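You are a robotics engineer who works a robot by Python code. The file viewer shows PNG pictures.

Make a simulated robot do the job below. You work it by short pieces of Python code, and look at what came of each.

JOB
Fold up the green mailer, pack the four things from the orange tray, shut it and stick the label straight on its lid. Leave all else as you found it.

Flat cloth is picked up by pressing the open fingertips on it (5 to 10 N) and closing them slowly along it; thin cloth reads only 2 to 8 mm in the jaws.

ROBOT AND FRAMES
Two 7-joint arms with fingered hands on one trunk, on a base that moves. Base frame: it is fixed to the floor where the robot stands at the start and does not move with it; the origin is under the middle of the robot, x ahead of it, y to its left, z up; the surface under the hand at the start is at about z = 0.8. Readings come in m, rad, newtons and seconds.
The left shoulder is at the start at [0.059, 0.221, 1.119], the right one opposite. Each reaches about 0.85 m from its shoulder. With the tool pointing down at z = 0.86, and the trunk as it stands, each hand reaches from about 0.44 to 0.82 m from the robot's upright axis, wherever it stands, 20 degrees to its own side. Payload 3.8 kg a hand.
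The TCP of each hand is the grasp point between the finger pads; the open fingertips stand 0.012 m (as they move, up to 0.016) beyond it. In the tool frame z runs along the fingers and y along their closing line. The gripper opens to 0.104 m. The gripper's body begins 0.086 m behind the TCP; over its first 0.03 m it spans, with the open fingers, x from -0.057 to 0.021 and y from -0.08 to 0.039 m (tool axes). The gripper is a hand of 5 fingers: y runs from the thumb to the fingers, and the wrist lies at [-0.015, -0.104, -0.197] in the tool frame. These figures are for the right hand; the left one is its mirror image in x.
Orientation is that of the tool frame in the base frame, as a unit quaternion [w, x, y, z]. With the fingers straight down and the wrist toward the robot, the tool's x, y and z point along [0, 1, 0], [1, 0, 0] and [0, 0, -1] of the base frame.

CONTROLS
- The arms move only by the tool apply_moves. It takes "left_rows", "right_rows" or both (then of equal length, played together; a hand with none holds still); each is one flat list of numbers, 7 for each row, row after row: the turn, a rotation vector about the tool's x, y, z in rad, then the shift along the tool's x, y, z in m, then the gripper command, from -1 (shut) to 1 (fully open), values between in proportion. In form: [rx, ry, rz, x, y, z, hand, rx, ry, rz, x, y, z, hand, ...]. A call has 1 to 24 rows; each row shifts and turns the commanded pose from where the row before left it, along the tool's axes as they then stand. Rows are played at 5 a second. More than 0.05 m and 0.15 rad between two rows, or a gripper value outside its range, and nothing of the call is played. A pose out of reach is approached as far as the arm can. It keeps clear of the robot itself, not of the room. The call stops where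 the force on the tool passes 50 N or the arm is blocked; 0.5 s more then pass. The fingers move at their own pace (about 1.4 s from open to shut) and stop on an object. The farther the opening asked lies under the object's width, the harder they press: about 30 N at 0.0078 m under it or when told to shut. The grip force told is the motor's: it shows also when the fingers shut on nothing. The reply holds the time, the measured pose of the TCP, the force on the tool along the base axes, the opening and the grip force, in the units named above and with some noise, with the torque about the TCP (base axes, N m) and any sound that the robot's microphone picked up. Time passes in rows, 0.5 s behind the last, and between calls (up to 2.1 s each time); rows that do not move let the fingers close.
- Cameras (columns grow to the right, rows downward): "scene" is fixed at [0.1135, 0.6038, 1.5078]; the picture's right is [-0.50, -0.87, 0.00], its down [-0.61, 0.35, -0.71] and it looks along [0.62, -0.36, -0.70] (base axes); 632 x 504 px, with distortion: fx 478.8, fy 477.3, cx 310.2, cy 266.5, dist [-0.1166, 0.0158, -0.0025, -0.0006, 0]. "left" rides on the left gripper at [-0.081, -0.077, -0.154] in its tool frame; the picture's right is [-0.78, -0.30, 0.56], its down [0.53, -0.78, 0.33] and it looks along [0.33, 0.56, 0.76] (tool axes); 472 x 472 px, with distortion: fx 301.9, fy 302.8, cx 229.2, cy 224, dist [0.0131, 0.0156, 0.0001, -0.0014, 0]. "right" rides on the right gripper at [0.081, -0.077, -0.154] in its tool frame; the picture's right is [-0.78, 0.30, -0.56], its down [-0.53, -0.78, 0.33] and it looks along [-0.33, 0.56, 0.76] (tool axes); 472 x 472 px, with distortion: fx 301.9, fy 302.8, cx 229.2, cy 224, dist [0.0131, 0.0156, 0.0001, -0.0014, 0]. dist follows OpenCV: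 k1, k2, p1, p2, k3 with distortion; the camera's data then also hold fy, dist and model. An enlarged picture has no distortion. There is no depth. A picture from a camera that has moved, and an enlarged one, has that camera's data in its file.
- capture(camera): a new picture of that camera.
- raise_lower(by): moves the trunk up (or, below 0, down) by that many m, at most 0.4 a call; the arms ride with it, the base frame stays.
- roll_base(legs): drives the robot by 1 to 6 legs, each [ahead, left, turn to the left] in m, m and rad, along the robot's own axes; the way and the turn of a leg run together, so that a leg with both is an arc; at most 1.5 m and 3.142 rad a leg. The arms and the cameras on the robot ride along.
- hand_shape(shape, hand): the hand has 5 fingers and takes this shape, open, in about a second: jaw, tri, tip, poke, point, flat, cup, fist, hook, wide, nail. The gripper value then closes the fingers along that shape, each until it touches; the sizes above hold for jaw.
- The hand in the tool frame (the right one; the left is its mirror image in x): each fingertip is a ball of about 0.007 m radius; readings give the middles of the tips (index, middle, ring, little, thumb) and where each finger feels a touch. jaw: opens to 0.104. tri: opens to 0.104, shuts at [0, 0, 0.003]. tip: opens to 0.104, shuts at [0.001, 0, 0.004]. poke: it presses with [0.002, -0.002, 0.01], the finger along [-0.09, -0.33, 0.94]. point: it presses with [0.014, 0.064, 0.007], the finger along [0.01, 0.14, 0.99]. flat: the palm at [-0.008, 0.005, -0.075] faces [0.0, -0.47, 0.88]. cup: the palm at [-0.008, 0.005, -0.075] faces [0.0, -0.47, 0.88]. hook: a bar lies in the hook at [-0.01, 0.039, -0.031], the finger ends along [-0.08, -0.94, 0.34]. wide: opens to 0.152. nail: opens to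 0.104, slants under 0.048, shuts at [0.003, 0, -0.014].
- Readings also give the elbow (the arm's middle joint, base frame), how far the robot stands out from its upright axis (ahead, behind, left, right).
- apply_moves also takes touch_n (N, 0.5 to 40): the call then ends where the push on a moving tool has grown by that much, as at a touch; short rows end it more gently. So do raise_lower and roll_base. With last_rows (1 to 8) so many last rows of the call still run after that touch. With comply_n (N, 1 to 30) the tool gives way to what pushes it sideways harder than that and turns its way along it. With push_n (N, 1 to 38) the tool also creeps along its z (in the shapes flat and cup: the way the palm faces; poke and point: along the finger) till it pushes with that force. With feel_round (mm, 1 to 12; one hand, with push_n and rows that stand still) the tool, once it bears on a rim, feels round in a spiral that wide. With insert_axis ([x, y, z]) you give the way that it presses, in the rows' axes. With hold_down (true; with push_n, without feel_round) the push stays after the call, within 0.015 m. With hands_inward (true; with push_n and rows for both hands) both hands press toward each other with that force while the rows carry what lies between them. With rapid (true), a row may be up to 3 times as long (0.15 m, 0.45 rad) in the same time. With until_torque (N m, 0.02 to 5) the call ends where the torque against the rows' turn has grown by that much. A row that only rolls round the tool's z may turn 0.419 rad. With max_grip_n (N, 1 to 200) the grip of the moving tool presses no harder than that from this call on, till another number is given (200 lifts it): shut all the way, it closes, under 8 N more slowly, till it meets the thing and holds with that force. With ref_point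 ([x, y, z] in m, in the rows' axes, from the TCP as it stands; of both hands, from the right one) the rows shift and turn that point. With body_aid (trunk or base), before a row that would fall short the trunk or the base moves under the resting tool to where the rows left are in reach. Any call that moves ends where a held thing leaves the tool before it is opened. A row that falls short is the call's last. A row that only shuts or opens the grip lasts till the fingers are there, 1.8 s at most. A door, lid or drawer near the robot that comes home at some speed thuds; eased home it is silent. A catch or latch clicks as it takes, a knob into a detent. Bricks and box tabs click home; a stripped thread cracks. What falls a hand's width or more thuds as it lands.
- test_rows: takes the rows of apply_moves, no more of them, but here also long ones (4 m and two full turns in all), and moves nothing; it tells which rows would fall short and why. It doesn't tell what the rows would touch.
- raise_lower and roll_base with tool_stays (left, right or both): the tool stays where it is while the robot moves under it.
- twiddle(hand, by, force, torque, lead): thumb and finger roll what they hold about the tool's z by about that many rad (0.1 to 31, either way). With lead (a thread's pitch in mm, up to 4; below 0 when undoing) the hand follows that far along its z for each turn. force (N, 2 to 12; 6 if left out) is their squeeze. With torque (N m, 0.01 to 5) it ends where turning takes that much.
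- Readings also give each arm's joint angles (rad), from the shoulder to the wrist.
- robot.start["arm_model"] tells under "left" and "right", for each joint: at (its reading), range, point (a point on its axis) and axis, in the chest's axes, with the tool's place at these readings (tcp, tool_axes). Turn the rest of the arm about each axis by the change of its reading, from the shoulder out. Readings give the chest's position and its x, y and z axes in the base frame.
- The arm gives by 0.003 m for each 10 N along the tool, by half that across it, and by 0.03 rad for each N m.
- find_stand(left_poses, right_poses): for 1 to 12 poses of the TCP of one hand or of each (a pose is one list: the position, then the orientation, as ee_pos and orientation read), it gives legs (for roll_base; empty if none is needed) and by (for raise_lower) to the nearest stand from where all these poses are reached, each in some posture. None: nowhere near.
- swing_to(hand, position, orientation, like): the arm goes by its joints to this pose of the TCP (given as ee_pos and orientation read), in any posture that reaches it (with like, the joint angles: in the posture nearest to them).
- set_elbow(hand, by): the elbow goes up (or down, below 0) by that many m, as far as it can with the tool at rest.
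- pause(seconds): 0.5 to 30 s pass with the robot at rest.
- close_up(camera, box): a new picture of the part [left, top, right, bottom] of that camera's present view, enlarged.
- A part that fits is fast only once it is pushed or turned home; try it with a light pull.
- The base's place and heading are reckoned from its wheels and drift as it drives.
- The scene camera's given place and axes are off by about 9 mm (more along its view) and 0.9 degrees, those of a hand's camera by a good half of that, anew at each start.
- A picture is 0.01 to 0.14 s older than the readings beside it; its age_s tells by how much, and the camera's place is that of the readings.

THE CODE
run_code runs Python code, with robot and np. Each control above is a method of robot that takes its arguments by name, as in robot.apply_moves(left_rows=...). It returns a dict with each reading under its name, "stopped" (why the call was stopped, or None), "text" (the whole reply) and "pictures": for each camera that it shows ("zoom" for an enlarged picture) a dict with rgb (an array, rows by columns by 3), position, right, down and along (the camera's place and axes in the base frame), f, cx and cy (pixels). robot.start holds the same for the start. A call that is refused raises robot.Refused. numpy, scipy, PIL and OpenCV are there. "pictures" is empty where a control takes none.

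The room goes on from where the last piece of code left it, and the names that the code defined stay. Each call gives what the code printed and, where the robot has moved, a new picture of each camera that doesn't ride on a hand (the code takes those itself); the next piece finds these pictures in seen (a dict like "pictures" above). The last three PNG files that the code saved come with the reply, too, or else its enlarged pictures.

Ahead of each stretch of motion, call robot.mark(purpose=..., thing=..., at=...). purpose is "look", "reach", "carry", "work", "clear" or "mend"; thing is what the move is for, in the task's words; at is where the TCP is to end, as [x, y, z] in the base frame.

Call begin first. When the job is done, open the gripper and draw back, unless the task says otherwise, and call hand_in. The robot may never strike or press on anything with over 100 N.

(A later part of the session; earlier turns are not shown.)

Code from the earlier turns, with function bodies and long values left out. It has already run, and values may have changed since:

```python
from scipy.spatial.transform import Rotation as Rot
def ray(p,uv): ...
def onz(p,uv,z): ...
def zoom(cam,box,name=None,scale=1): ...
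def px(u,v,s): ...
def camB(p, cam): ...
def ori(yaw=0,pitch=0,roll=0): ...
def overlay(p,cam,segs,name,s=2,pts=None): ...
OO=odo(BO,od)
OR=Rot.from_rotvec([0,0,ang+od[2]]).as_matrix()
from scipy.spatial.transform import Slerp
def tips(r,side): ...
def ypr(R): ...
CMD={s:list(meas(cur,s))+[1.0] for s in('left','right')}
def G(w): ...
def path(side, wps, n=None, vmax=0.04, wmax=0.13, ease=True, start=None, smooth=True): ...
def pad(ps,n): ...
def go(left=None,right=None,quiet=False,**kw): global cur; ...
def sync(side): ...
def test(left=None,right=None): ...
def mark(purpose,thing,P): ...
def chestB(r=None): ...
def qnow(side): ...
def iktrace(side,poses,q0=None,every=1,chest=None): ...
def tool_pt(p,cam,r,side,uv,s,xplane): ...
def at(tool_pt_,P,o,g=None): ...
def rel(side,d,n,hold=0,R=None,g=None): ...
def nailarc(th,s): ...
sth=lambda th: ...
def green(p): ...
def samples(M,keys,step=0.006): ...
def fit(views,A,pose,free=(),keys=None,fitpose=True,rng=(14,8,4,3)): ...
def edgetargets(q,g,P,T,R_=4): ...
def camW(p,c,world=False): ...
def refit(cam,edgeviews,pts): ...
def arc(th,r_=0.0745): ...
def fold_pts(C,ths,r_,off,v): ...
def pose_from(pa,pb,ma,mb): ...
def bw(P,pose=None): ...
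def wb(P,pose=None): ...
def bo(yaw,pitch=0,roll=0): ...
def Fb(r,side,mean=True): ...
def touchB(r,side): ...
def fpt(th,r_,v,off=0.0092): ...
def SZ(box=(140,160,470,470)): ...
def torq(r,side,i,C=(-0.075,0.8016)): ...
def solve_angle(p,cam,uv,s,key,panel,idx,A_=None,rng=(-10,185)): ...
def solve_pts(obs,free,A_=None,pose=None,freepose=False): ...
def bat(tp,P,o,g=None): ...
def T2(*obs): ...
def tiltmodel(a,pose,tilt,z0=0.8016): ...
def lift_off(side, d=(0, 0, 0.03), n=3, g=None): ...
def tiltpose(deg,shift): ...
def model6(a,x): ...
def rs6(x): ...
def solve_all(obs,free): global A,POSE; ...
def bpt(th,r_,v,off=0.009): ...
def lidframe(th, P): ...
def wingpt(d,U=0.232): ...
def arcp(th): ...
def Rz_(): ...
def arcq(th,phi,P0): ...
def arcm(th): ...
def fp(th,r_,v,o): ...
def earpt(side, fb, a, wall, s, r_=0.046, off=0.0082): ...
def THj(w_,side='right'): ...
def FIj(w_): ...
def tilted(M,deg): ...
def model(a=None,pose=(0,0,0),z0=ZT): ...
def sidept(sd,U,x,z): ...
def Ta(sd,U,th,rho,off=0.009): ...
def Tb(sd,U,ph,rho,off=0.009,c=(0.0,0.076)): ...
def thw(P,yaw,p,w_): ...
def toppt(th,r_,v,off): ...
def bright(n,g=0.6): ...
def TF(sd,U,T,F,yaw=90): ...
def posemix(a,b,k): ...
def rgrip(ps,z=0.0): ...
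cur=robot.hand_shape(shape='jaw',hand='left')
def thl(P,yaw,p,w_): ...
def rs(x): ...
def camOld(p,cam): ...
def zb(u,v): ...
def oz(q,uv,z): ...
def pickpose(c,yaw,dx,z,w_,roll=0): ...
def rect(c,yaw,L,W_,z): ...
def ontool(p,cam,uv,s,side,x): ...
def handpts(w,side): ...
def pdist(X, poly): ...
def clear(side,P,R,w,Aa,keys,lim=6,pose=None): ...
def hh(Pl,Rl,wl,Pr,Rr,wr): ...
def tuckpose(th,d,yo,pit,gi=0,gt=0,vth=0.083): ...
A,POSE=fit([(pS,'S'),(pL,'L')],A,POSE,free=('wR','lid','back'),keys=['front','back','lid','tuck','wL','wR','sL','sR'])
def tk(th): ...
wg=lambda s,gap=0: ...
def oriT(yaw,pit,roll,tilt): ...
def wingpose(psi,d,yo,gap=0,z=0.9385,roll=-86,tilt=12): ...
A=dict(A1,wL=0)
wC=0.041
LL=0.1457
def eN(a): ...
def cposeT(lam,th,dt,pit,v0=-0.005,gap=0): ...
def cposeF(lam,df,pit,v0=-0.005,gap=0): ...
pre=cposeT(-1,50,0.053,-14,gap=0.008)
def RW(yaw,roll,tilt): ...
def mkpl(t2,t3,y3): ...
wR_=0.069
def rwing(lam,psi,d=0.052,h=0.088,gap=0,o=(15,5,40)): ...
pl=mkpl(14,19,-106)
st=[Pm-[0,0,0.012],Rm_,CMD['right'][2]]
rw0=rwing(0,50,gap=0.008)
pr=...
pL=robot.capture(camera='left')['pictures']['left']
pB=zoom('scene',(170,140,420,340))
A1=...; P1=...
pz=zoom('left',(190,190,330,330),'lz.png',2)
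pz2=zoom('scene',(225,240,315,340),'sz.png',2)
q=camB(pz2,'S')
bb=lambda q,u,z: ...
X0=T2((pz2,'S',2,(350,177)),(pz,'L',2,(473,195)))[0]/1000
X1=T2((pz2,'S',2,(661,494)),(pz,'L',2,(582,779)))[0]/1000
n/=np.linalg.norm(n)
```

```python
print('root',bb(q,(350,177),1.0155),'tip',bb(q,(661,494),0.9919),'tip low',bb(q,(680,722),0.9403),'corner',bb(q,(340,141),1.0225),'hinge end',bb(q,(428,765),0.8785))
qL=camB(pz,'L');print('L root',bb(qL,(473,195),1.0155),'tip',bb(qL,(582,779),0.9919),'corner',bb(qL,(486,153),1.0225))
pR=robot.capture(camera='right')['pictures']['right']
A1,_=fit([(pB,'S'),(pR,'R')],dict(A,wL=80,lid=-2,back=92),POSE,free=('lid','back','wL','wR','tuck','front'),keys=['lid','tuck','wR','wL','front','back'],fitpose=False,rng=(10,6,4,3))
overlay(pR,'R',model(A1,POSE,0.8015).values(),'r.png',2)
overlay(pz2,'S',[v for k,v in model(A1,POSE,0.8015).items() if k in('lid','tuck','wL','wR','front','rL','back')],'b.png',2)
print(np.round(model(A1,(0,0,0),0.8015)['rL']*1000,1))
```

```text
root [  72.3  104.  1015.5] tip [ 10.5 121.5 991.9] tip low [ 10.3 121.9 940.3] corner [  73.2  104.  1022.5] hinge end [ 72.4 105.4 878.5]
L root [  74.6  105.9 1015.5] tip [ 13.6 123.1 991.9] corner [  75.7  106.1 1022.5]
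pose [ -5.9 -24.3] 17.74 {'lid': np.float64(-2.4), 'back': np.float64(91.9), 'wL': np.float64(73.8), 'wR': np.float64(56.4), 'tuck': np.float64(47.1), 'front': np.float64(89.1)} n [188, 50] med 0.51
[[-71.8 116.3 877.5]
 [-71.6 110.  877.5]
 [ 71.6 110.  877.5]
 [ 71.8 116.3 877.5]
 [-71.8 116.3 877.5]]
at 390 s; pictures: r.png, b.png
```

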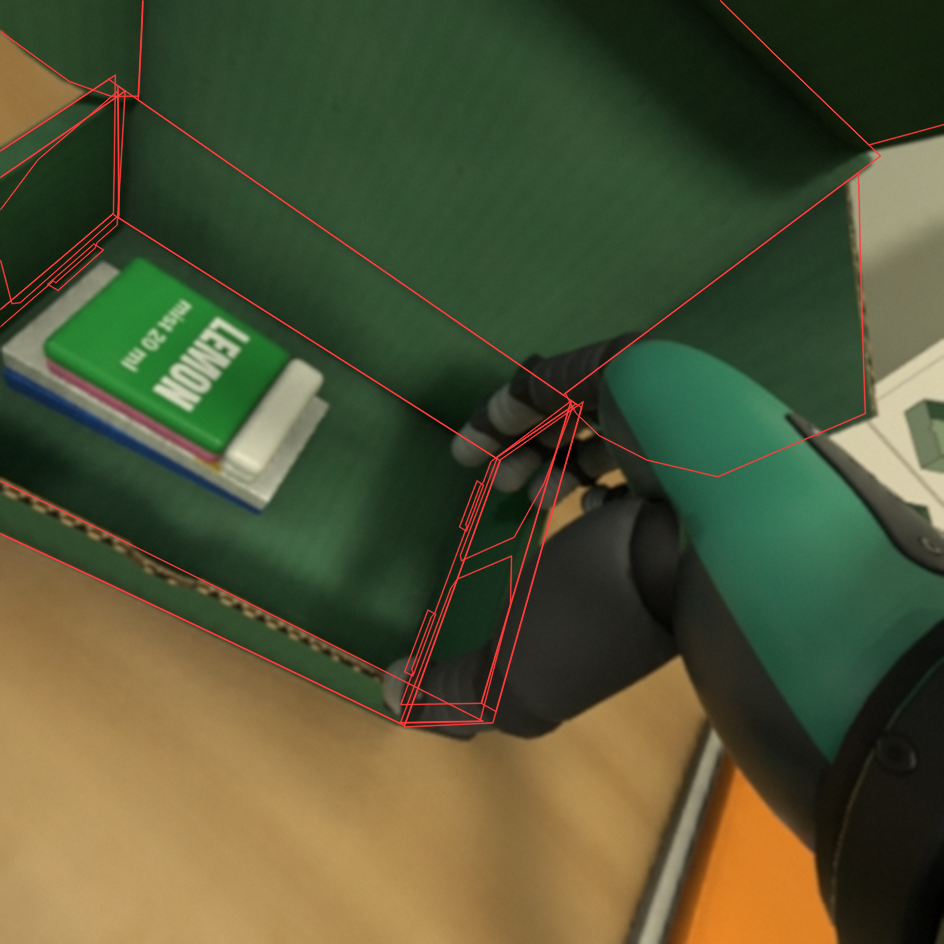

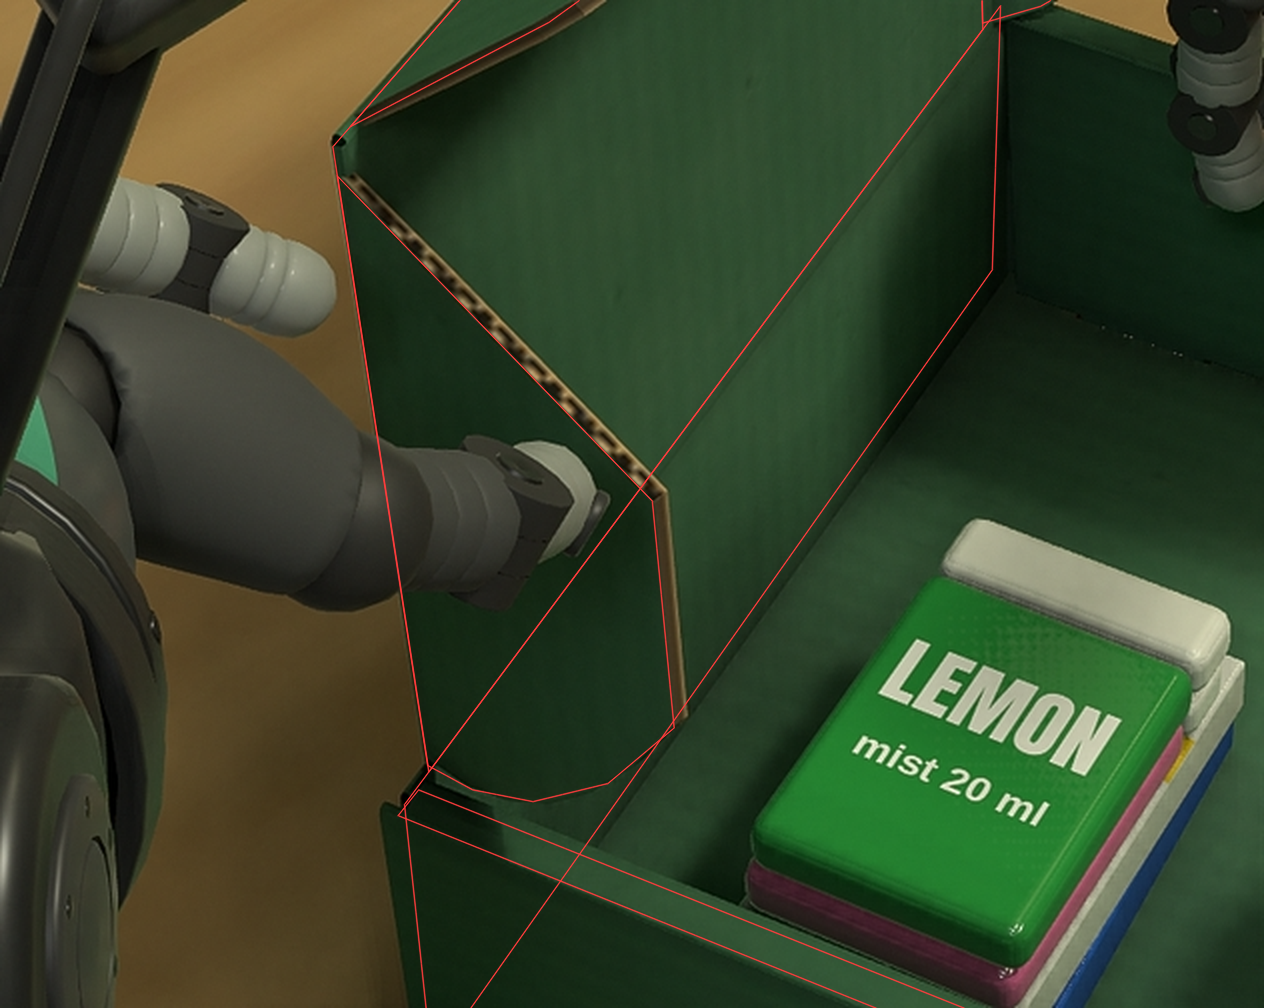

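```python
A=dict(A,lid=-2,back=92,wL=74,wR=50,tuck=48,front=89)
HG=np.array([0.0735,0,0.8768])
def Rlid(lam): return Rot.from_euler('y',-lam,degrees=True).as_matrix()
def wingpt(psi,d,h,sg,gap=0):
    t=np.radians(psi);return np.array([0,sg*0.1054,h])+d*np.array([-np.sin(t),sg*np.cos(t),0])+(0.0087+gap)*np.array([np.cos(t),sg*np.sin(t),0])
HRp=handpts(wR_,'right');TT=HRp['t0'][0,:3];II=HRp['i0'][0,:3]
def capR(th=68,dt=0.028,psi=96,d=0.044,vi=-0.074,zy=22):
    et,nt=eN(th);I=np.array([0,vi,LL])+et*dt+nt*0.0085
    D=np.linalg.norm(II-TT);T=wingpt(psi,d,0,-1);T[2]=I[2]-np.sqrt(D**2-((I-T)[:2]**2).sum())
    u=(I-T)/D;zd=np.array([np.sin(np.radians(zy)),np.cos(np.radians(zy)),-0.4]);ut=(II-TT)/D
    R=Rot.align_vectors([u,zd],[ut,[0,0,1.]],weights=[np.inf,1])[0].as_matrix()
    return T-R@TT,R,T,I
RZ=lambda:Rot.from_euler('z',POSE[2],degrees=True).as_matrix()
def lidpose(lam,P,R,g): return [bw(HG+Rlid(lam)@P),RZ()@Rlid(lam)@R,g]
AA=lambda lam,**k:dict(A,back=91.15,lid=lam-1.15,**k)
for zy in (10,22,32):
    P,R,T,I=capR(zy=zy);print('zy',zy,'T',np.round(T*1000),'I',np.round(I*1000),'tips',np.round([(P+R@HRp[k][0,:3])*1000 for k in('m0','r0','l0')]))
    p=lidpose(0,P,R,G(wR_));print(np.round(ypr(p[1])),clear('right',p[0],p[1],wR_,AA(0,tuck=68,wR=96),['lid','tuck','wR'],5))
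    iktrace('right',path('right',[p],n=10)+[lidpose(l,P,R,0) for l in (10,20,30,44)],every=9)
```

```text
zy 10 T [ -45. -109.   91.] I [-23. -74. 164.] tips [[  -7.  -79.  160.]
 [   8.  -86.  159.]
 [  21. -103.  162.]]
[92. 62. 13.] [(-0.1, 't0.0', 'wR'), (0.0, 'i0.0', 'tuck'), (2.3, 'm0.0', 'tuck')]
0 [-0.017 -0.105  0.911] [23.  2.  8.] e0.000 [ 1.18  0.94 -0.99  2.07  1.02 -1.18  0.68] elb [-0.3  -0.44  1.03] wr [-0.1  -0.19  1.1 ] d0.368
9 [ 0.063 -0.102  1.006] [92. 62. 13.] e0.000 [ 1.02  0.28 -0.13  0.96  2.03 -1.58 -1.1 ] elb [-0.24 -0.3   0.95] wr [ 0.08 -0.32  1.  ] d0.577
13 [-0.013 -0.127  0.948] [ 90.  75. -29.] e0.000 [ 0.71  0.33 -0.07  1.17  2.27 -1.77 -1.89] elb [-0.3  -0.31  0.9 ] wr [ 0.02 -0.34  0.91] d0.550
zy 22 T [ -45. -109.   91.] I [-23. -74. 164.] tips [[  -7.  -81.  162.]
 [   6.  -91.  162.]
 [  15. -110.  167.]]
[82. 61.  8.] [(-0.1, 't0.0', 'wR'), (0.0, 'i0.0', 'tuck'), (3.5, 'm0.0', 'tuck')]
0 [-0.017 -0.105  0.911] [23.  3.  7.] e0.000 [ 1.18  0.94 -1.    2.08  1.01 -1.18  0.69] elb [-0.3  -0.44  1.03] wr [-0.11 -0.18  1.1 ] d0.366
9 [ 0.063 -0.103  1.006] [82. 61.  8.] e0.000 [ 0.86  0.28 -0.04  1.24  1.93 -1.42 -1.09] elb [-0.27 -0.3   0.92] wr [ 0.05 -0.33  1.01] d0.540
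13 [-0.014 -0.127  0.947] [ 78.  82. -31.] e0.000 [ 0.57  0.24  0.08  1.3   2.21 -1.69 -1.95] elb [-0.33 -0.29  0.87] wr [-0.01 -0.34  0.89] d0.530
zy 32 T [ -45. -109.   91.] I [-23. -74. 164.] tips [[  -9.  -84.  163.]
 [   3.  -95.  165.]
 [   9. -115.  171.]]
[74. 61.  3.] [(-0.1, 't0.0', 'wR'), (0.0, 'i0.0', 'tuck'), (4.4, 'm0.0', 'tuck')]
0 [-0.017 -0.105  0.911] [22.  3.  7.] e0.000 [ 1.18  0.94 -1.    2.08  1.   -1.19  0.7 ] elb [-0.3  -0.44  1.03] wr [-0.11 -0.18  1.1 ] d0.365
9 [ 0.062 -0.103  1.006] [74. 61.  3.] e0.000 [ 0.74  0.27  0.01  1.43  1.85 -1.29 -1.1 ] elb [-0.29 -0.3   0.9 ] wr [ 0.01 -0.32  1.01] d0.508
13 [-0.015 -0.128  0.947] [ 67.  88. -32.] e0.000 [ 0.48  0.15  0.18  1.39  2.19 -1.63 -2.02] elb [-0.36 -0.27  0.85] wr [-0.03 -0.34  0.87] d0.515
at 390 s; pictures: none, as the robot has not moved
```

```python
ZY=18;DT=0.023;VI=-0.074;TH0=48
def capP(lam,psi=96,gap=0,gi=0):
    th=TH0+18*min(max(lam,0)/24,1)
    P,R,T,I=capR(th,DT-0.002*(th-TH0)/18,96,0.044,VI,ZY)
    T2_=wingpt(psi,0.044,T[2]+gi,-1,gap)
    return lidpose(lam,P+T2_-T,R,G(wR_))
HLp=handpts(wC,'left')
def lwing(lam,psi,gap=0,o=(-12,0,-45),d=0.052,h=0.090):
    T=HG+Rlid(lam)@wingpt(psi,d,h,1,gap);R=ori(*o)
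    return [bw(T-R@HLp['i0'][0,:3]),bo(*o),G(wC)]
sync('left');sync('right')
c0=capP(-0.5,50,0.008,0.004)
Rq=Slerp([0,1],Rot.from_matrix([CMD['right'][1],c0[1]]))([0.12,0.5,0.93]).as_matrix()
pr=path('right',[(bw([-0.058,-0.125,0.917]),Rq[0],None),(bw([-0.045,-0.178,0.975]),Rq[1],None),(bw([0.025,-0.168,1.012]),Rq[2],None),c0],vmax=0.035,wmax=0.13)
l0=lwing(-0.5,74,0.008)
pl=[CMD['left']]*(len(pr)-7)+path('left',[l0],n=7)
K=['lid','tuck','wR','wL','sR','sL','iR','front']
for a_,b_ in zip(pl,pr): print(np.round(wb(b_[0])*1000),clear('right',b_[0],b_[1],wR_,A,K,9)[:2],clear('left',a_[0],a_[1],wC,A,K,9)[:1])
seq=[(-0.5,s,l,gi) for s,l,gi in [(50,74,0.004),(62,78,0.004),(75,84,0.004),(88,91,0.003),(96,96,0.002)]]+[(l,96,96,0) for l in (2,7,13,19,25,31,37,41,44)]
PR=[capP(l,s,0,gi) for l,s,_,gi in seq];PL=[lwing(l,s) for l,_,s,_ in seq]
for (l,s,s2,gi),a_,b_ in zip(seq,PL,PR):
    Aa=AA(l,wR=s,wL=s2,tuck=TH0+18*min(max(l,0)/24,1));print(l,s,clear('right',b_[0],b_[1],wR_,Aa,K,6),clear('left',a_[0],a_[1],wC,Aa,K,8),hh(a_[0],a_[1],wC,b_[0],b_[1],wR_)[0],'cam z %.3f'%(b_[0]+b_[1]@HRp['c0'][0,:3])[2])
test(pl+PL,pr+PR);iktrace('left',pl+PL,every=7);iktrace('right',pr+PR,every=4)
```

```text
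[-46. -88. 906.] [] []
[ -54. -113.  912.] [] []
[ -60. -133.  922.] [] []
[ -60. -149.  936.] [] []
[ -57. -164.  952.] [] []
[ -51. -174.  967.] [] []
[ -42. -179.  978.] [] []
[ -31. -180.  988.] [] []
[ -16. -178.  998.] [] []
[  -0. -175. 1005.] [] []
[  18. -170. 1011.] [] []
[  38. -160. 1014.] [] []
[  59. -143. 1015.] [] []
[  70. -133. 1015.] [] [(8.7, 'i0.0', 'wL')]
-0.5 50 [(-0.1, 't0.0', 'wR')] [(0.2, 'i0.0', 'wL')] 0.238 cam z 1.060
-0.5 62 [(-0.1, 't0.0', 'wR')] [(0.2, 'i0.0', 'wL')] 0.228 cam z 1.060
-0.5 75 [(-0.1, 't0.0', 'wR'), (5.9, 'i0.0', 'tuck')] [(0.2, 'i0.0', 'wL')] 0.214 cam z 1.060
-0.5 88 [(-0.1, 't0.0', 'wR'), (2.9, 'i0.0', 'tuck')] [(0.2, 'i0.0', 'wL'), (7.2, 'i1.0', 'wL')] 0.199 cam z 1.059
-0.5 96 [(-0.1, 't0.0', 'wR'), (1.5, 'i0.0', 'tuck')] [(0.2, 'i0.0', 'wL'), (6.4, 'i1.0', 'wL')] 0.189 cam z 1.058
2 96 [(-0.1, 't0.0', 'wR'), (0.0, 'i0.0', 'tuck'), (5.1, 'i1.0', 'tuck'), (5.9, 'm0.0', 'tuck')] [(0.2, 'i0.0', 'wL'), (6.3, 'i1.0', 'wL')] 0.188 cam z 1.047
7 96 [(-0.1, 't0.0', 'wR'), (0.0, 'i0.0', 'tuck'), (5.2, 'm0.0', 'tuck'), (5.5, 'i1.0', 'tuck')] [(0.2, 'i0.0', 'wL'), (6.3, 'i1.0', 'wL')] 0.187 cam z 1.028
13 96 [(-0.1, 't0.0', 'wR'), (0.0, 'i0.0', 'tuck'), (4.2, 'm0.0', 'tuck'), (5.9, 'm0.0', 'lid')] [(0.2, 'i0.0', 'wL'), (6.1, 'i1.0', 'wL')] 0.187 cam z 1.004
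19 96 [(-0.1, 't0.0', 'wR'), (0.0, 'i0.0', 'tuck'), (3.2, 'm0.0', 'tuck'), (4.7, 'm0.0', 'lid')] [(0.2, 'i0.0', 'wL'), (6.1, 'i1.0', 'wL')] 0.186 cam z 0.979
25 96 [(-0.1, 't0.0', 'wR'), (0.0, 'i0.0', 'tuck'), (2.3, 'm0.0', 'tuck'), (3.6, 'm0.0', 'lid')] [(0.2, 'i0.0', 'wL'), (6.0, 'i1.0', 'wL')] 0.185 cam z 0.953
31 96 [(-0.1, 't0.0', 'wR'), (0.0, 'i0.0', 'tuck'), (2.3, 'm0.0', 'tuck'), (3.6, 'm0.0', 'lid')] [(0.2, 'i0.0', 'wL'), (5.9, 'i1.0', 'wL')] 0.185 cam z 0.930
37 96 [(-0.1, 't0.0', 'wR'), (0.0, 'i0.0', 'tuck'), (2.3, 'm0.0', 'tuck'), (3.6, 'm0.0', 'lid')] [(0.2, 'i0.0', 'wL'), (5.9, 'i1.0', 'wL')] 0.185 cam z 0.905
41 96 [(-0.1, 't0.0', 'wR'), (0.0, 'i0.0', 'tuck'), (2.3, 'm0.0', 'tuck'), (3.6, 'm0.0', 'lid')] [(0.2, 'i0.0', 'wL'), (5.9, 'i1.0', 'wL')] 0.185 cam z 0.889
44 96 [(-0.1, 't0.0', 'wR'), (0.0, 'i0.0', 'tuck'), (2.3, 'm0.0', 'tuck'), (3.6, 'm0.0', 'lid')] [(0.2, 'i0.0', 'wL'), (5.9, 'i1.0', 'wL'), (7.4, 'm0.0', 'sL')] 0.185 cam z 0.877
every row is in reach
left fingertips at the last pose, as now bent (base frame): [[0.523, 0.394, 0.905], [0.518, 0.405, 0.893], [0.514, 0.418, 0.883], [0.508, 0.437, 0.882], [0.47, 0.377, 0.901]]
right fingertips at the last pose, as now bent (base frame): [[0.609, 0.231, 0.983], [0.624, 0.233, 0.99], [0.639, 0.233, 0.999], [0.652, 0.221, 1.007], [0.652, 0.218, 0.913]]
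0 [-0.022  0.135  1.031] [  8.  -6. -50.] e0.000 [ 1.48  1.33 -1.18  2.12  1.59 -0.73  1.17] elb [-0.38  0.5   1.1 ] wr [-0.13  0.29  1.15] d0.356
7 [-0.024  0.134  1.026] [  7.  -6. -50.] e0.000 [ 1.28  1.31 -0.98  2.14  1.53 -0.77  1.18] elb [-0.38  0.5   1.09] wr [-0.13  0.29  1.15] d0.352
14 [-0.048  0.11   0.966] [  6.   0. -45.] e0.000 [ 1.1   1.3  -0.97  2.3   1.07 -0.74  1.46] elb [-0.38  0.5   1.07] wr [-0.17  0.25  1.09] d0.308
21 [-0.065  0.084  0.951] [  6.   0. -45.] e0.000 [ 0.95  1.22 -0.87  2.37  0.91 -0.81  1.56] elb [-0.38  0.49  1.04] wr [-0.18  0.22  1.08] d0.291
27 [-0.093  0.075  0.904] [  6.   0. -45.] e0.000 [ 0.63  1.19 -0.74  2.42  0.69 -0.79  1.6 ] elb [-0.4   0.48  1.01] wr [-0.21  0.21  1.03] d0.275
0 [-0.023 -0.122  0.906] [21.  1.  6.] e0.000 [ 1.17  0.99 -0.99  2.1   1.03 -1.19  0.69] elb [-0.31 -0.45  1.03] wr [-0.11 -0.2   1.1 ] d0.362
4 [-0.01  -0.198  0.952] [39. 17. 16.] e0.000 [ 0.95  1.3  -0.74  1.96  1.78 -0.77 -0.1 ] elb [-0.39 -0.5   1.06] wr [-0.1  -0.34  1.1 ] d0.395
8 [ 0.033 -0.199  0.998] [63. 39. 20.] e0.000 [ 0.73  0.66 -0.07  1.54  1.84 -1.31 -0.61] elb [-0.32 -0.4   0.94] wr [-0.02 -0.4   1.07] d0.487
12 [ 0.094 -0.142  1.015] [81. 56. 18.] e0.000 [ 1.06  0.36 -0.11  0.98  1.93 -1.5  -0.98] elb [-0.24 -0.32  0.97] wr [ 0.08 -0.36  1.03] d0.576
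16 [ 0.079 -0.114  1.015] [82. 57. 17.] e0.000 [ 0.98  0.33 -0.1   1.12  1.92 -1.45 -0.93] elb [-0.25 -0.31  0.95] wr [ 0.07 -0.34  1.03] d0.558
20 [ 0.053 -0.106  1.005] [83. 61. 10.] e0.000 [ 0.84  0.3  -0.04  1.27  1.95 -1.43 -1.05] elb [-0.27 -0.31  0.92] wr [ 0.04 -0.33  1.01] d0.535
24 [ 0.007 -0.12   0.972] [ 83.  72. -14.] e0.000 [ 0.65  0.26  0.06  1.34  2.11 -1.57 -1.55] elb [-0.32 -0.3   0.88] wr [ 0.01 -0.34  0.94] d0.523
27 [-0.011 -0.126  0.949] [ 81.  78. -26.] e0.000 [ 0.59  0.26  0.07  1.31  2.19 -1.66 -1.83] elb [-0.33 -0.3   0.87] wr [-0.   -0.34  0.9 ] d0.529
at 390 s; pictures: scene
```

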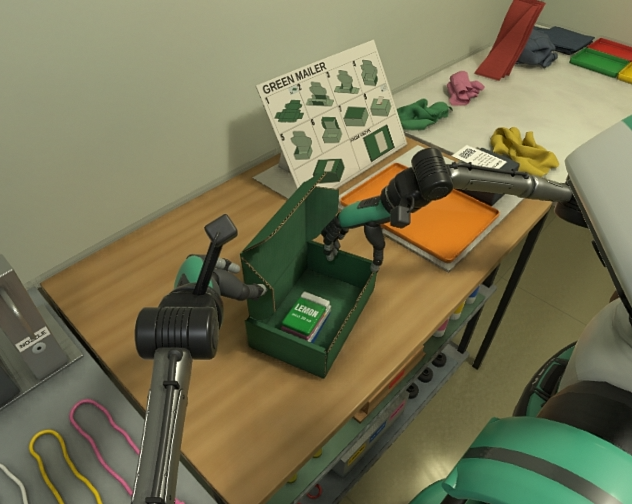

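```python
def capP(lam,psi=96,gap=0,gi=0):
    th=TH0+18*min(max(lam,0)/24,1)
    P,R,T,I=capR(th,DT-0.002*(th-TH0)/18,96,0.044,VI,ZY-13*max(lam,0)/44)
    T2_=wingpt(psi,0.044,T[2]+gi,-1,gap)
    return lidpose(lam,P+T2_-T,R,G(wR_))
OL=(-12,-12,-45)
l0=lwing(-0.5,74,0.008,OL)
pl=path('left',[l0],n=len(pr))
print([clear('left',a_[0],a_[1],wC,A,K,8)[:1] for a_ in pl])
mark('reach','wings of the lid',c0[0])
r=go(pl,pr)
print(cur['left_joint angles'],cur['right_joint angles'],np.round((np.array(cur['right_elbow'])-OO)@OR,3))
pL=robot.capture(camera='left')['pictures']['left'];pR=robot.capture(camera='right')['pictures']['right']
pB=zoom('scene',(170,140,420,340))
overlay(pL,'L',model(A,POSE,0.8015).values(),'l.png',2,pts=tips(cur,'left'))
overlay(pR,'R',model(A,POSE,0.8015).values(),'r.png',2,pts=tips(cur,'right'))
overlay(pB,'S',[v for k,v in model(A,POSE,0.8015).items() if k in('lid','tuck','wL','wR','front')],'b.png',2)
```

```text
[[], [], [], [], [], [], [], [], [], [], [], [], [], []]
t 394.1 stopped: None
left P [-46.8 122.1 969.1] ypr [  5.9 -11.9 -45. ] dP [-0.  -0.1 -0.7] F [0.1 0.6 0.7] w 0.0412 gf 0.1 
right P [ 102.8 -129.1 1016.8] ypr [81.5 56.7 17.3] dP [1.2 0.1 1.7] F [-0.5  0.2 -0.7] w 0.0692 gf 0.0 
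  | left joints allow a turn about the tool's z of: [3.491, -2.793]
  | right joints allow a turn about the tool's z of: [3.142, -0.349]
[1.456, 1.302, -1.281, 2.138, 1.585, -0.747, 1.075] [1.166, 0.517, -0.536, 0.918, 2.33, -1.339, -1.105] [-0.237 -0.349  0.998]
at 394 s; pictures: scene, l.png, r.png, b.png
```

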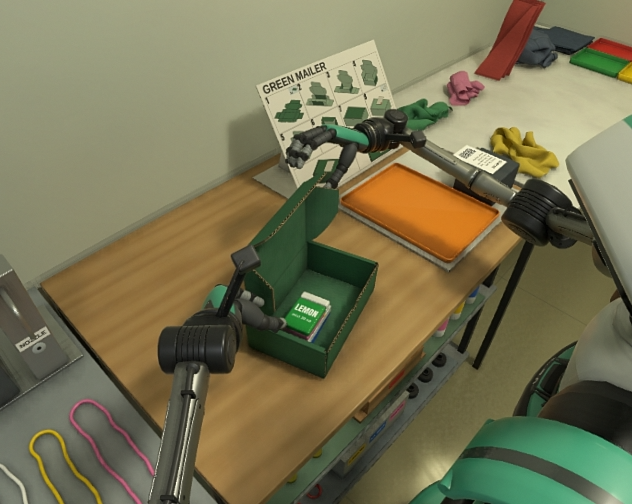

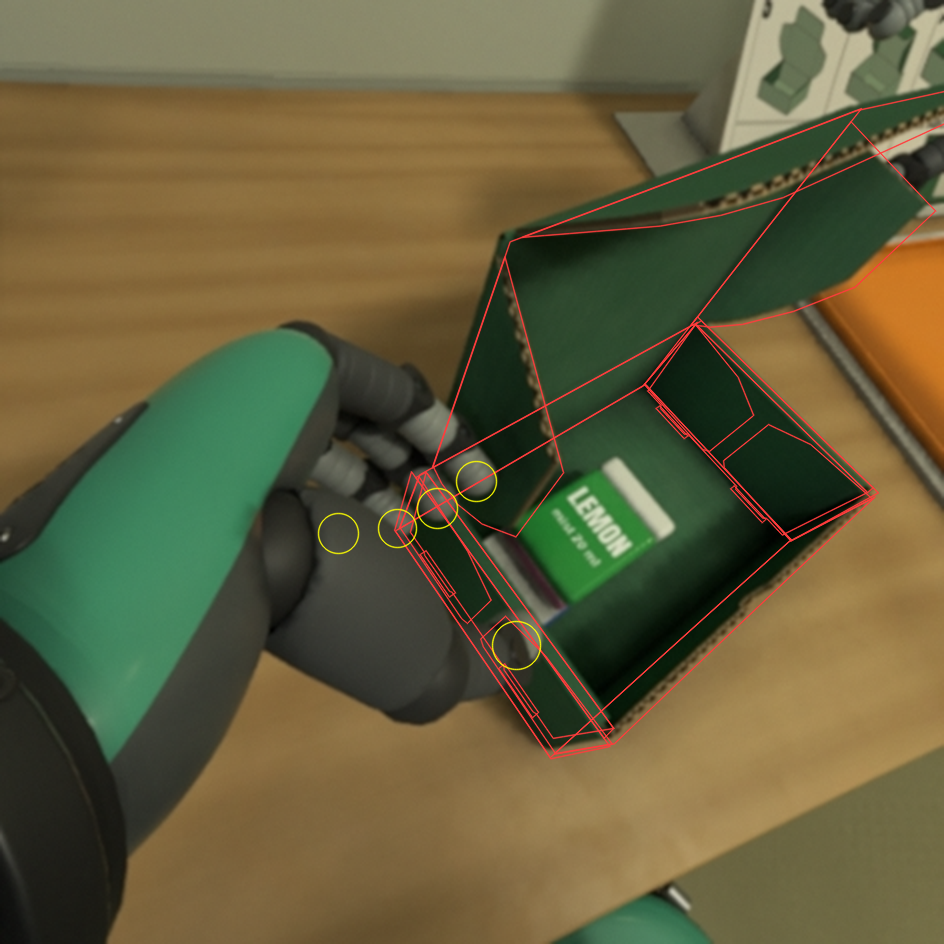

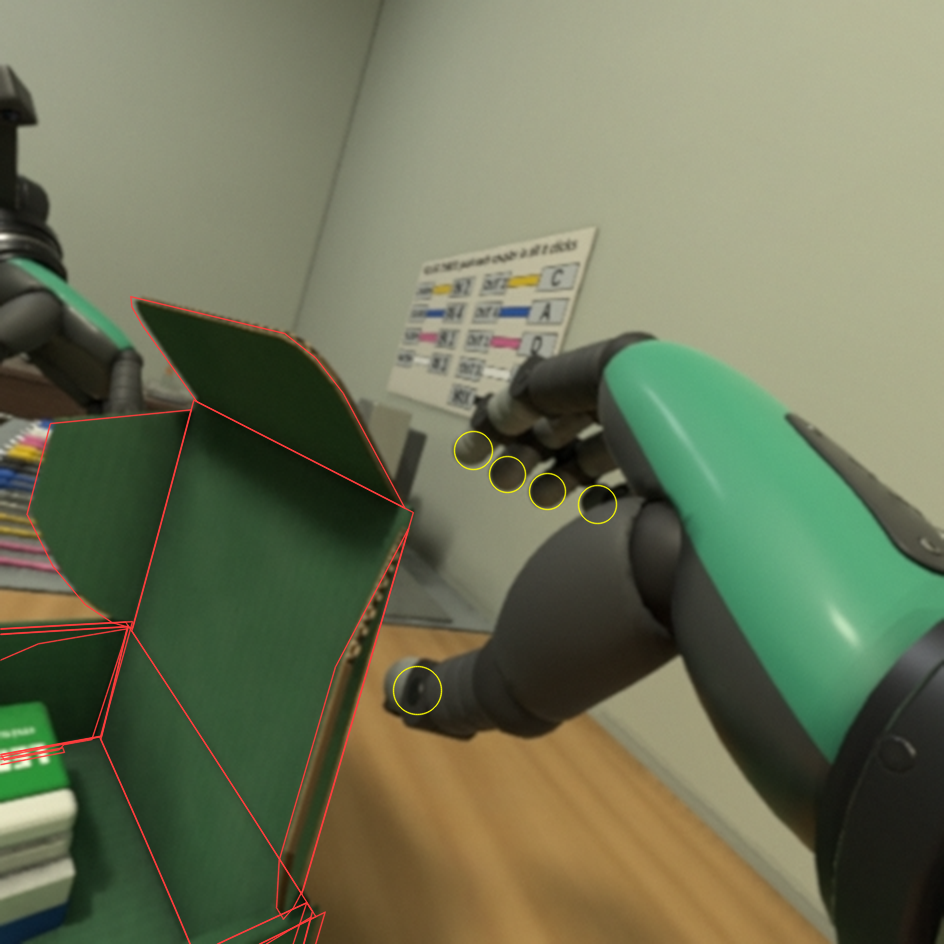

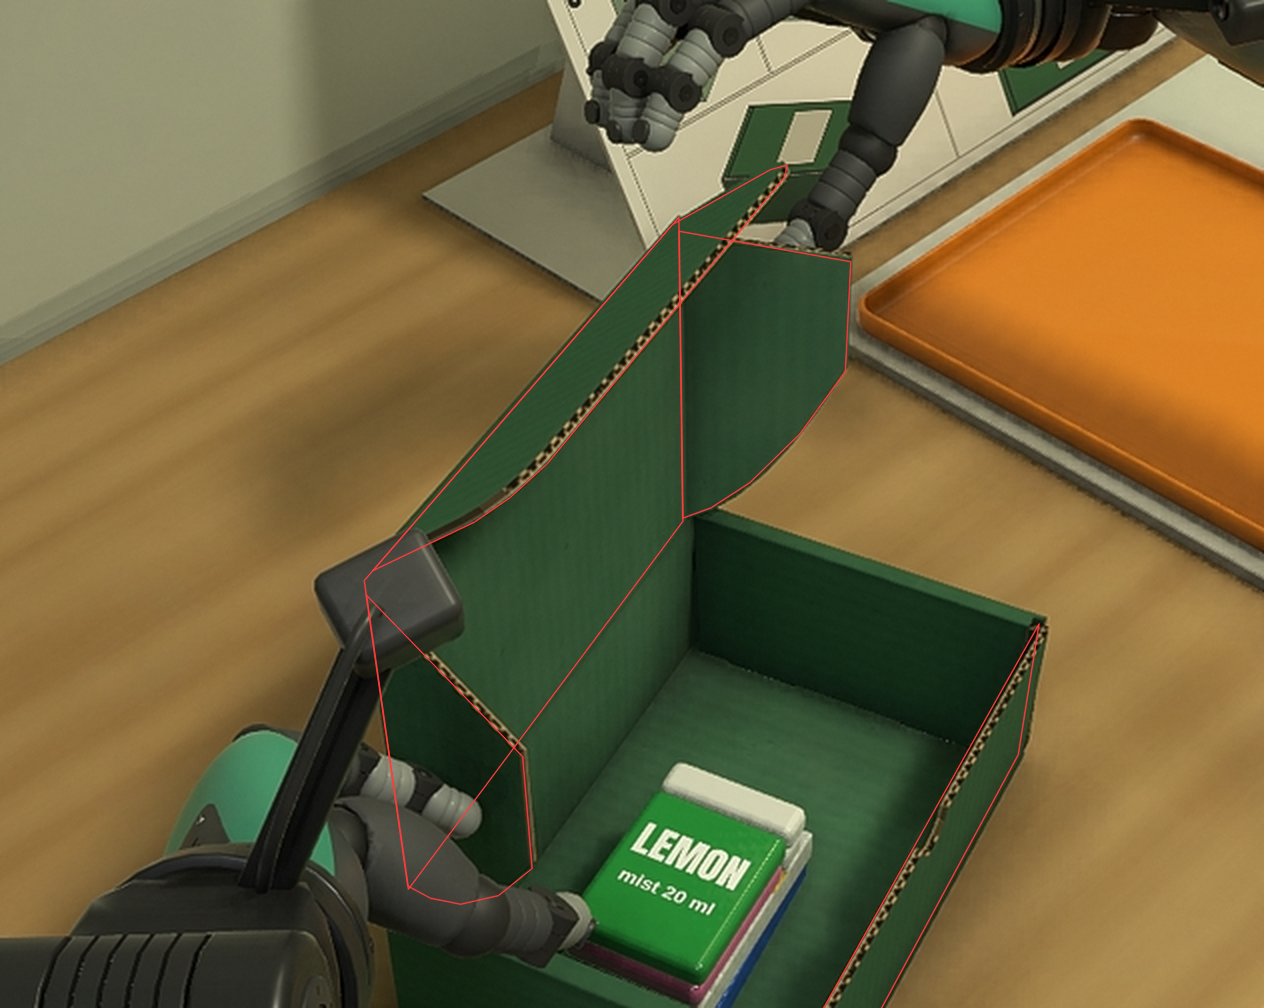

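```python
seq=[(-0.5,s,l,gi) for s,l,gi in [(50,72,0.004),(62,77,0.004),(75,84,0.004),(88,91,0.003),(96,96,0.002)]]+[(l,96,96,0) for l in (2,7,12,16,20,25,31,37,41,44)]
PR=[capP(l,s,0,gi) for l,s,_,gi in seq];PL=[lwing(l,s,0,OL) for l,_,s,_ in seq]
test(PL,PR)
def look(Ag,free,keys=('lid','tuck','wR','wL','front','sL','sR'),fitpose=True,box=(190,190,400,358),rng=(14,8,4,3),show_=('lid','tuck','wL','wR','front','rL','rR')):
    global pL,pR,pB,A1,P1
    pL=robot.capture(camera='left')['pictures']['left'];pR=robot.capture(camera='right')['pictures']['right'];pB=zoom('scene',box)
    A1,P1=fit([(pB,'S'),(pL,'L'),(pR,'R')],Ag,POSE,free=free,keys=list(keys),fitpose=fitpose,rng=rng)
    Ms=[v for k,v in model(A1,P1,0.8015).items() if k in show_]
    overlay(pL,'L',Ms,'l.png',2,pts=tips(cur,'left'));overlay(pR,'R',Ms,'r.png',2,pts=tips(cur,'right'));overlay(pB,'S',Ms,'b.png',2)
mark('work','wings and lid of the mailer',PR[-1][0])
r=go(PL[:9],PR[:9])
print(touchB(r,'left'),touchB(r,'right'),Fb(r,'left'),Fb(r,'right'))
look(AA(16,wL=96,wR=96,tuck=60),('lid','wL','wR','tuck'))
```

```text
every row is in reach
left fingertips at the last pose, as now bent (base frame): [[0.523, 0.393, 0.905], [0.518, 0.404, 0.893], [0.514, 0.418, 0.883], [0.511, 0.438, 0.881], [0.468, 0.385, 0.91]]
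right fingertips at the last pose, as now bent (base frame): [[0.609, 0.232, 0.983], [0.623, 0.237, 0.989], [0.638, 0.24, 0.998], [0.654, 0.232, 1.006], [0.652, 0.219, 0.913]]
t 396.5 stopped: None
left P [-69.   84.9 951.9] ypr [  6.  -12.  -44.9] dP [-1.2 -2.   0.5] F [-0.5  0.3 -0.3] w 0.0415 gf 0.0 
right P [  34.3 -111.6  996.2] ypr [87.5 65.   2.4] dP [0.2 0.2 2. ] F [ 0.7 -1.1  1.7] w 0.0674 gf 0.0 
  | left_touch: [[-0.0101, 0.0289, 0.0123], -, -, -, -]
  | right_touch: [[0.0076, 0.0378, 0.0056], -, -, -, [0.0026, -0.0397, 0.0087]]
  | left joints allow a turn about the tool's z of: [0.349, -2.618]
  | right joints allow a turn about the tool's z of: [1.222, -1.047]
[[-5.7, 98.6, 946.3], None, None, None, None] [[13.1, -73.5, 1028.4], None, None, None, [4.6, -102.2, 956.7]] [-0.44  0.42 -0.3 ] [ 0.32 -1.31  1.7 ]
pose [ -9.7 -21. ] 16.84 {'lid': np.float64(13.7), 'wL': np.float64(101.5), 'wR': np.float64(90.0), 'tuck': np.float64(60.7)} n [196, 153, 35] med 0.97
at 396 s; pictures: scene, l.png, r.png, b.png
```

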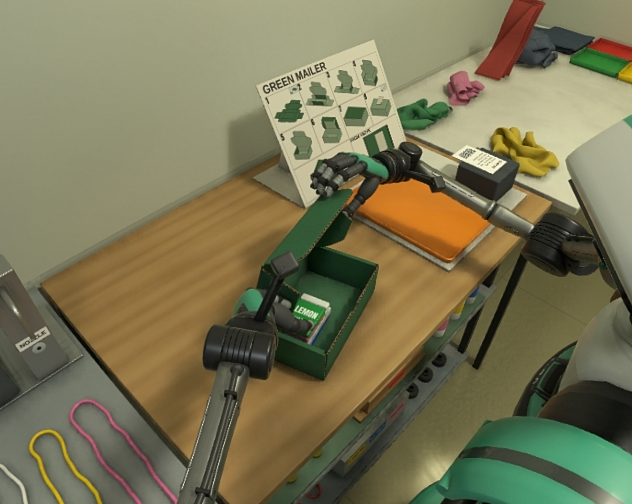

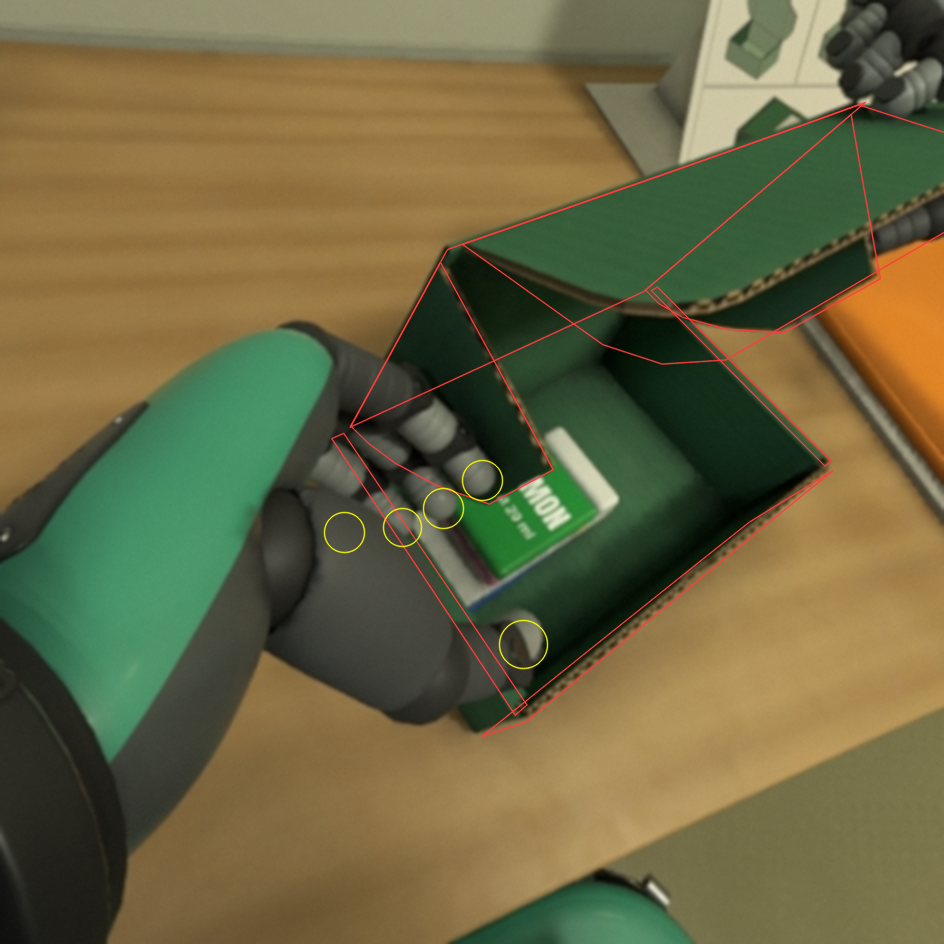

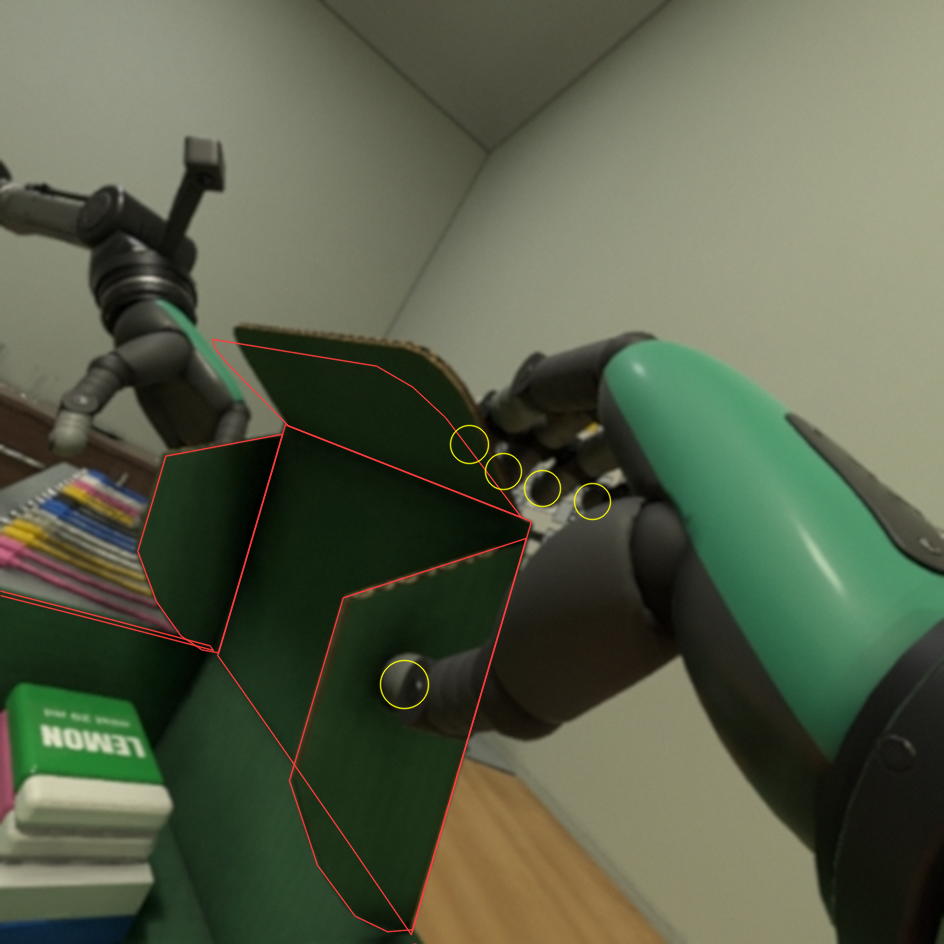

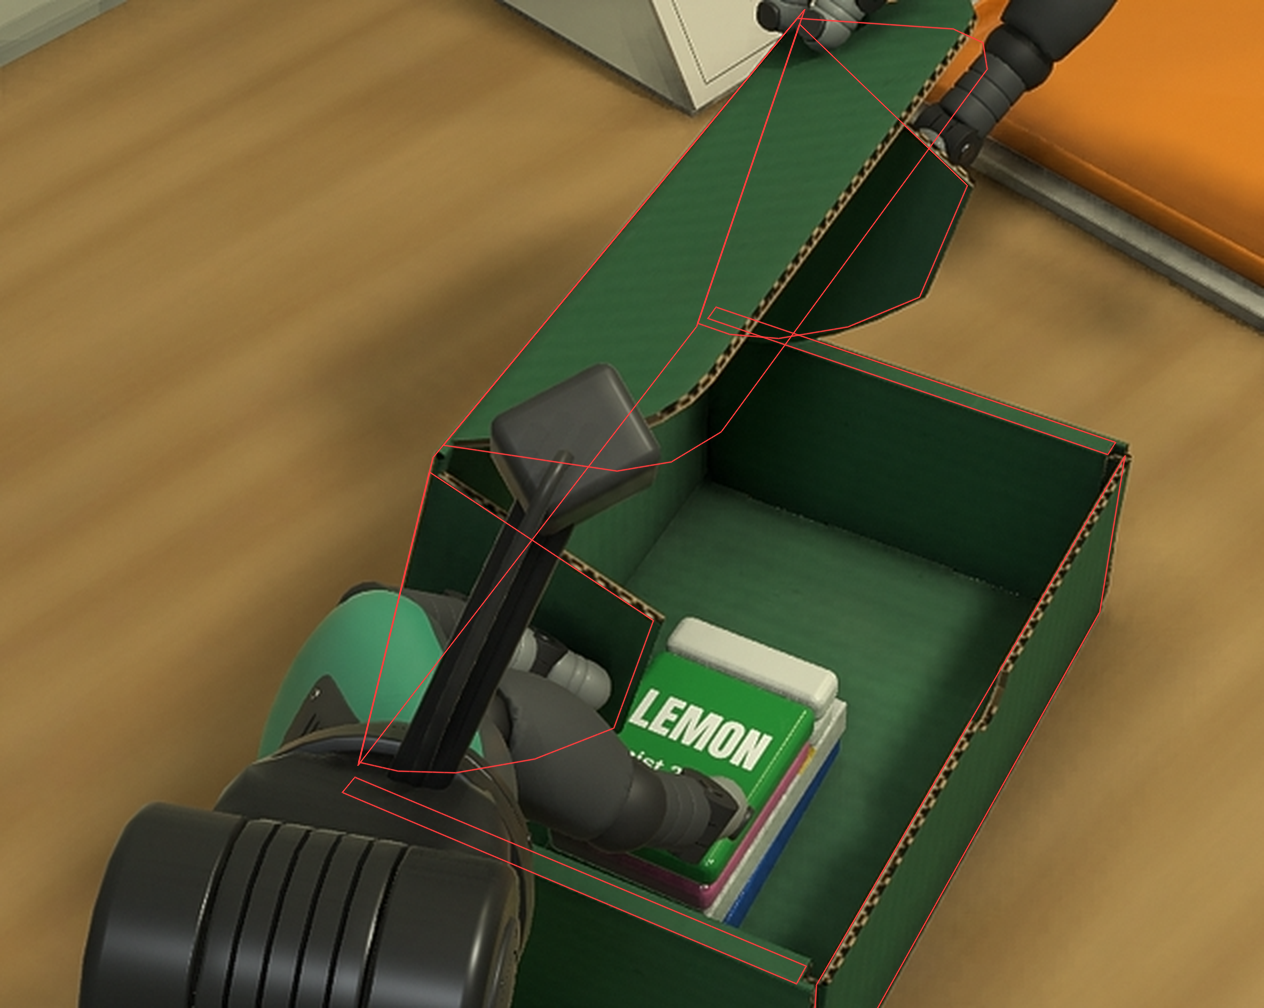

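```python
A1,P1=fit([(pB,'S'),(pL,'L'),(pR,'R')],dict(A1,tuck=50),P1,free=('lid','wL','wR','tuck','back'),keys=['lid','tuck','wR','wL','front','sL','sR'],rng=(8,4,3))
A,POSE=A1,P1
Mx=model(A,(0,0,0),0.8015);HG=np.array([Mx['lid'][0][0],0,0.8768]);lam0=A['lid']+A['back']-90;print('hinge',HG,'lam',lam0)
Pc,Rc=CMD['right'][:2];Ic=Rlid(lam0).T@(wb(Pc+Rc@II)-HG);Tc=Rlid(lam0).T@(wb(Pc+Rc@TT)-HG);print(np.round(Ic*1000,1),np.round(Tc*1000,1))
def cap2(lam,psi,dz):
    I=Ic+np.array([-0.35*dz,0,-0.94*dz]);D=np.linalg.norm(II-TT);T=wingpt(psi,0.044,0,-1);T[2]=I[2]-np.sqrt(D**2-((I-T)[:2]**2).sum())
    zy=ZY-13*lam/44;zd=np.array([np.sin(np.radians(zy)),np.cos(np.radians(zy)),-0.4])
    R=Rot.align_vectors([(I-T)/D,zd],[(II-TT)/D,[0,0,1.]],weights=[np.inf,1])[0].as_matrix()
    return lidpose(lam,T-R@TT,R,G(wR_))
S2=[(lam0+2,96,0.001),(lam0+6,97,0.002),(26,97,0.003),(31,97,0.0035),(36,96,0.0035),(41,95,0.0035),(44,95,0.0035)]
PR=[cap2(*s) for s in S2];PL=[lwing(s[0],99 if i<4 else 97,0,OL,0.050) for i,s in enumerate(S2)]
print(np.round((PR[0][0]-CMD['right'][0])*1000,1),np.round((PL[0][0]-CMD['left'][0])*1000,1))
r=go(PL,PR)
print(touchB(r,'left'),touchB(r,'right'),Fb(r,'left'),Fb(r,'right'))
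print(cur['right_joint angles'],np.round((np.array(cur['right_elbow'])-OO)@OR,3))
look(dict(A,lid=44-(A['back']-90),wL=96,wR=94,tuck=58),('lid','wL','wR','tuck'),box=(210,200,420,378),rng=(20,14,8,4,3))
```

```text
pose [ -9.6 -21. ] 16.8 {'lid': np.float64(11.2), 'wL': np.float64(100.5), 'wR': np.float64(90.3), 'tuck': np.float64(52.2), 'back': np.float64(92.8)} n [215, 149, 41] med 0.61
hinge [0.07125819 0.         0.8768    ] lam 14.034874640413491
[-14.3 -78.  161.8] [ -41.5 -113.6   90.5]
[-5.8  0.3 -4. ] [-1.6  1.8  0.5]
t 398.4 stopped: None
left P [-95.6  81.7 909.9] ypr [  5.  -11.9 -45. ] dP [-1.4 -1.4  1. ] F [0.4 0.5 0.5] w 0.0416 gf 0.0 
right P [ -14.8 -124.3  948.1] ypr [ 92.6  74.3 -22.5] dP [-0.9  0.   1.6] F [-0.7 -2.7  4.2] w 0.069 gf 0.1 
  | left_touch: [[-0.0098, 0.0275, 0.0118], -, -, -, -]
  | right_touch: [[0.0063, 0.0364, 0.0059], -, -, -, [0.0001, -0.0408, 0.009]]
  | left joints allow a turn about the tool's z of: [0.175, -2.793]
  | right joints allow a turn about the tool's z of: [1.92, -1.222]
[[-32.7, 99.5, 904.6], None, None, None, None] [[-49.1, -77.8, 976.6], None, None, None, [-20.1, -103.6, 909.5]] [0.5  0.39 0.5 ] [-1.46 -2.39  4.2 ]
[0.745, 0.452, -0.269, 1.15, 2.45, -1.682, -1.866] [-0.303 -0.342  0.912]
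pose [ -7.4 -21.6] 16.3 {'lid': np.float64(41.2), 'wL': np.float64(93.4), 'wR': np.float64(94.3), 'tuck': np.float64(64.6)} n [188, 131, 8] med 0.97
at 398 s; pictures: scene, l.png, r.png, b.png
```

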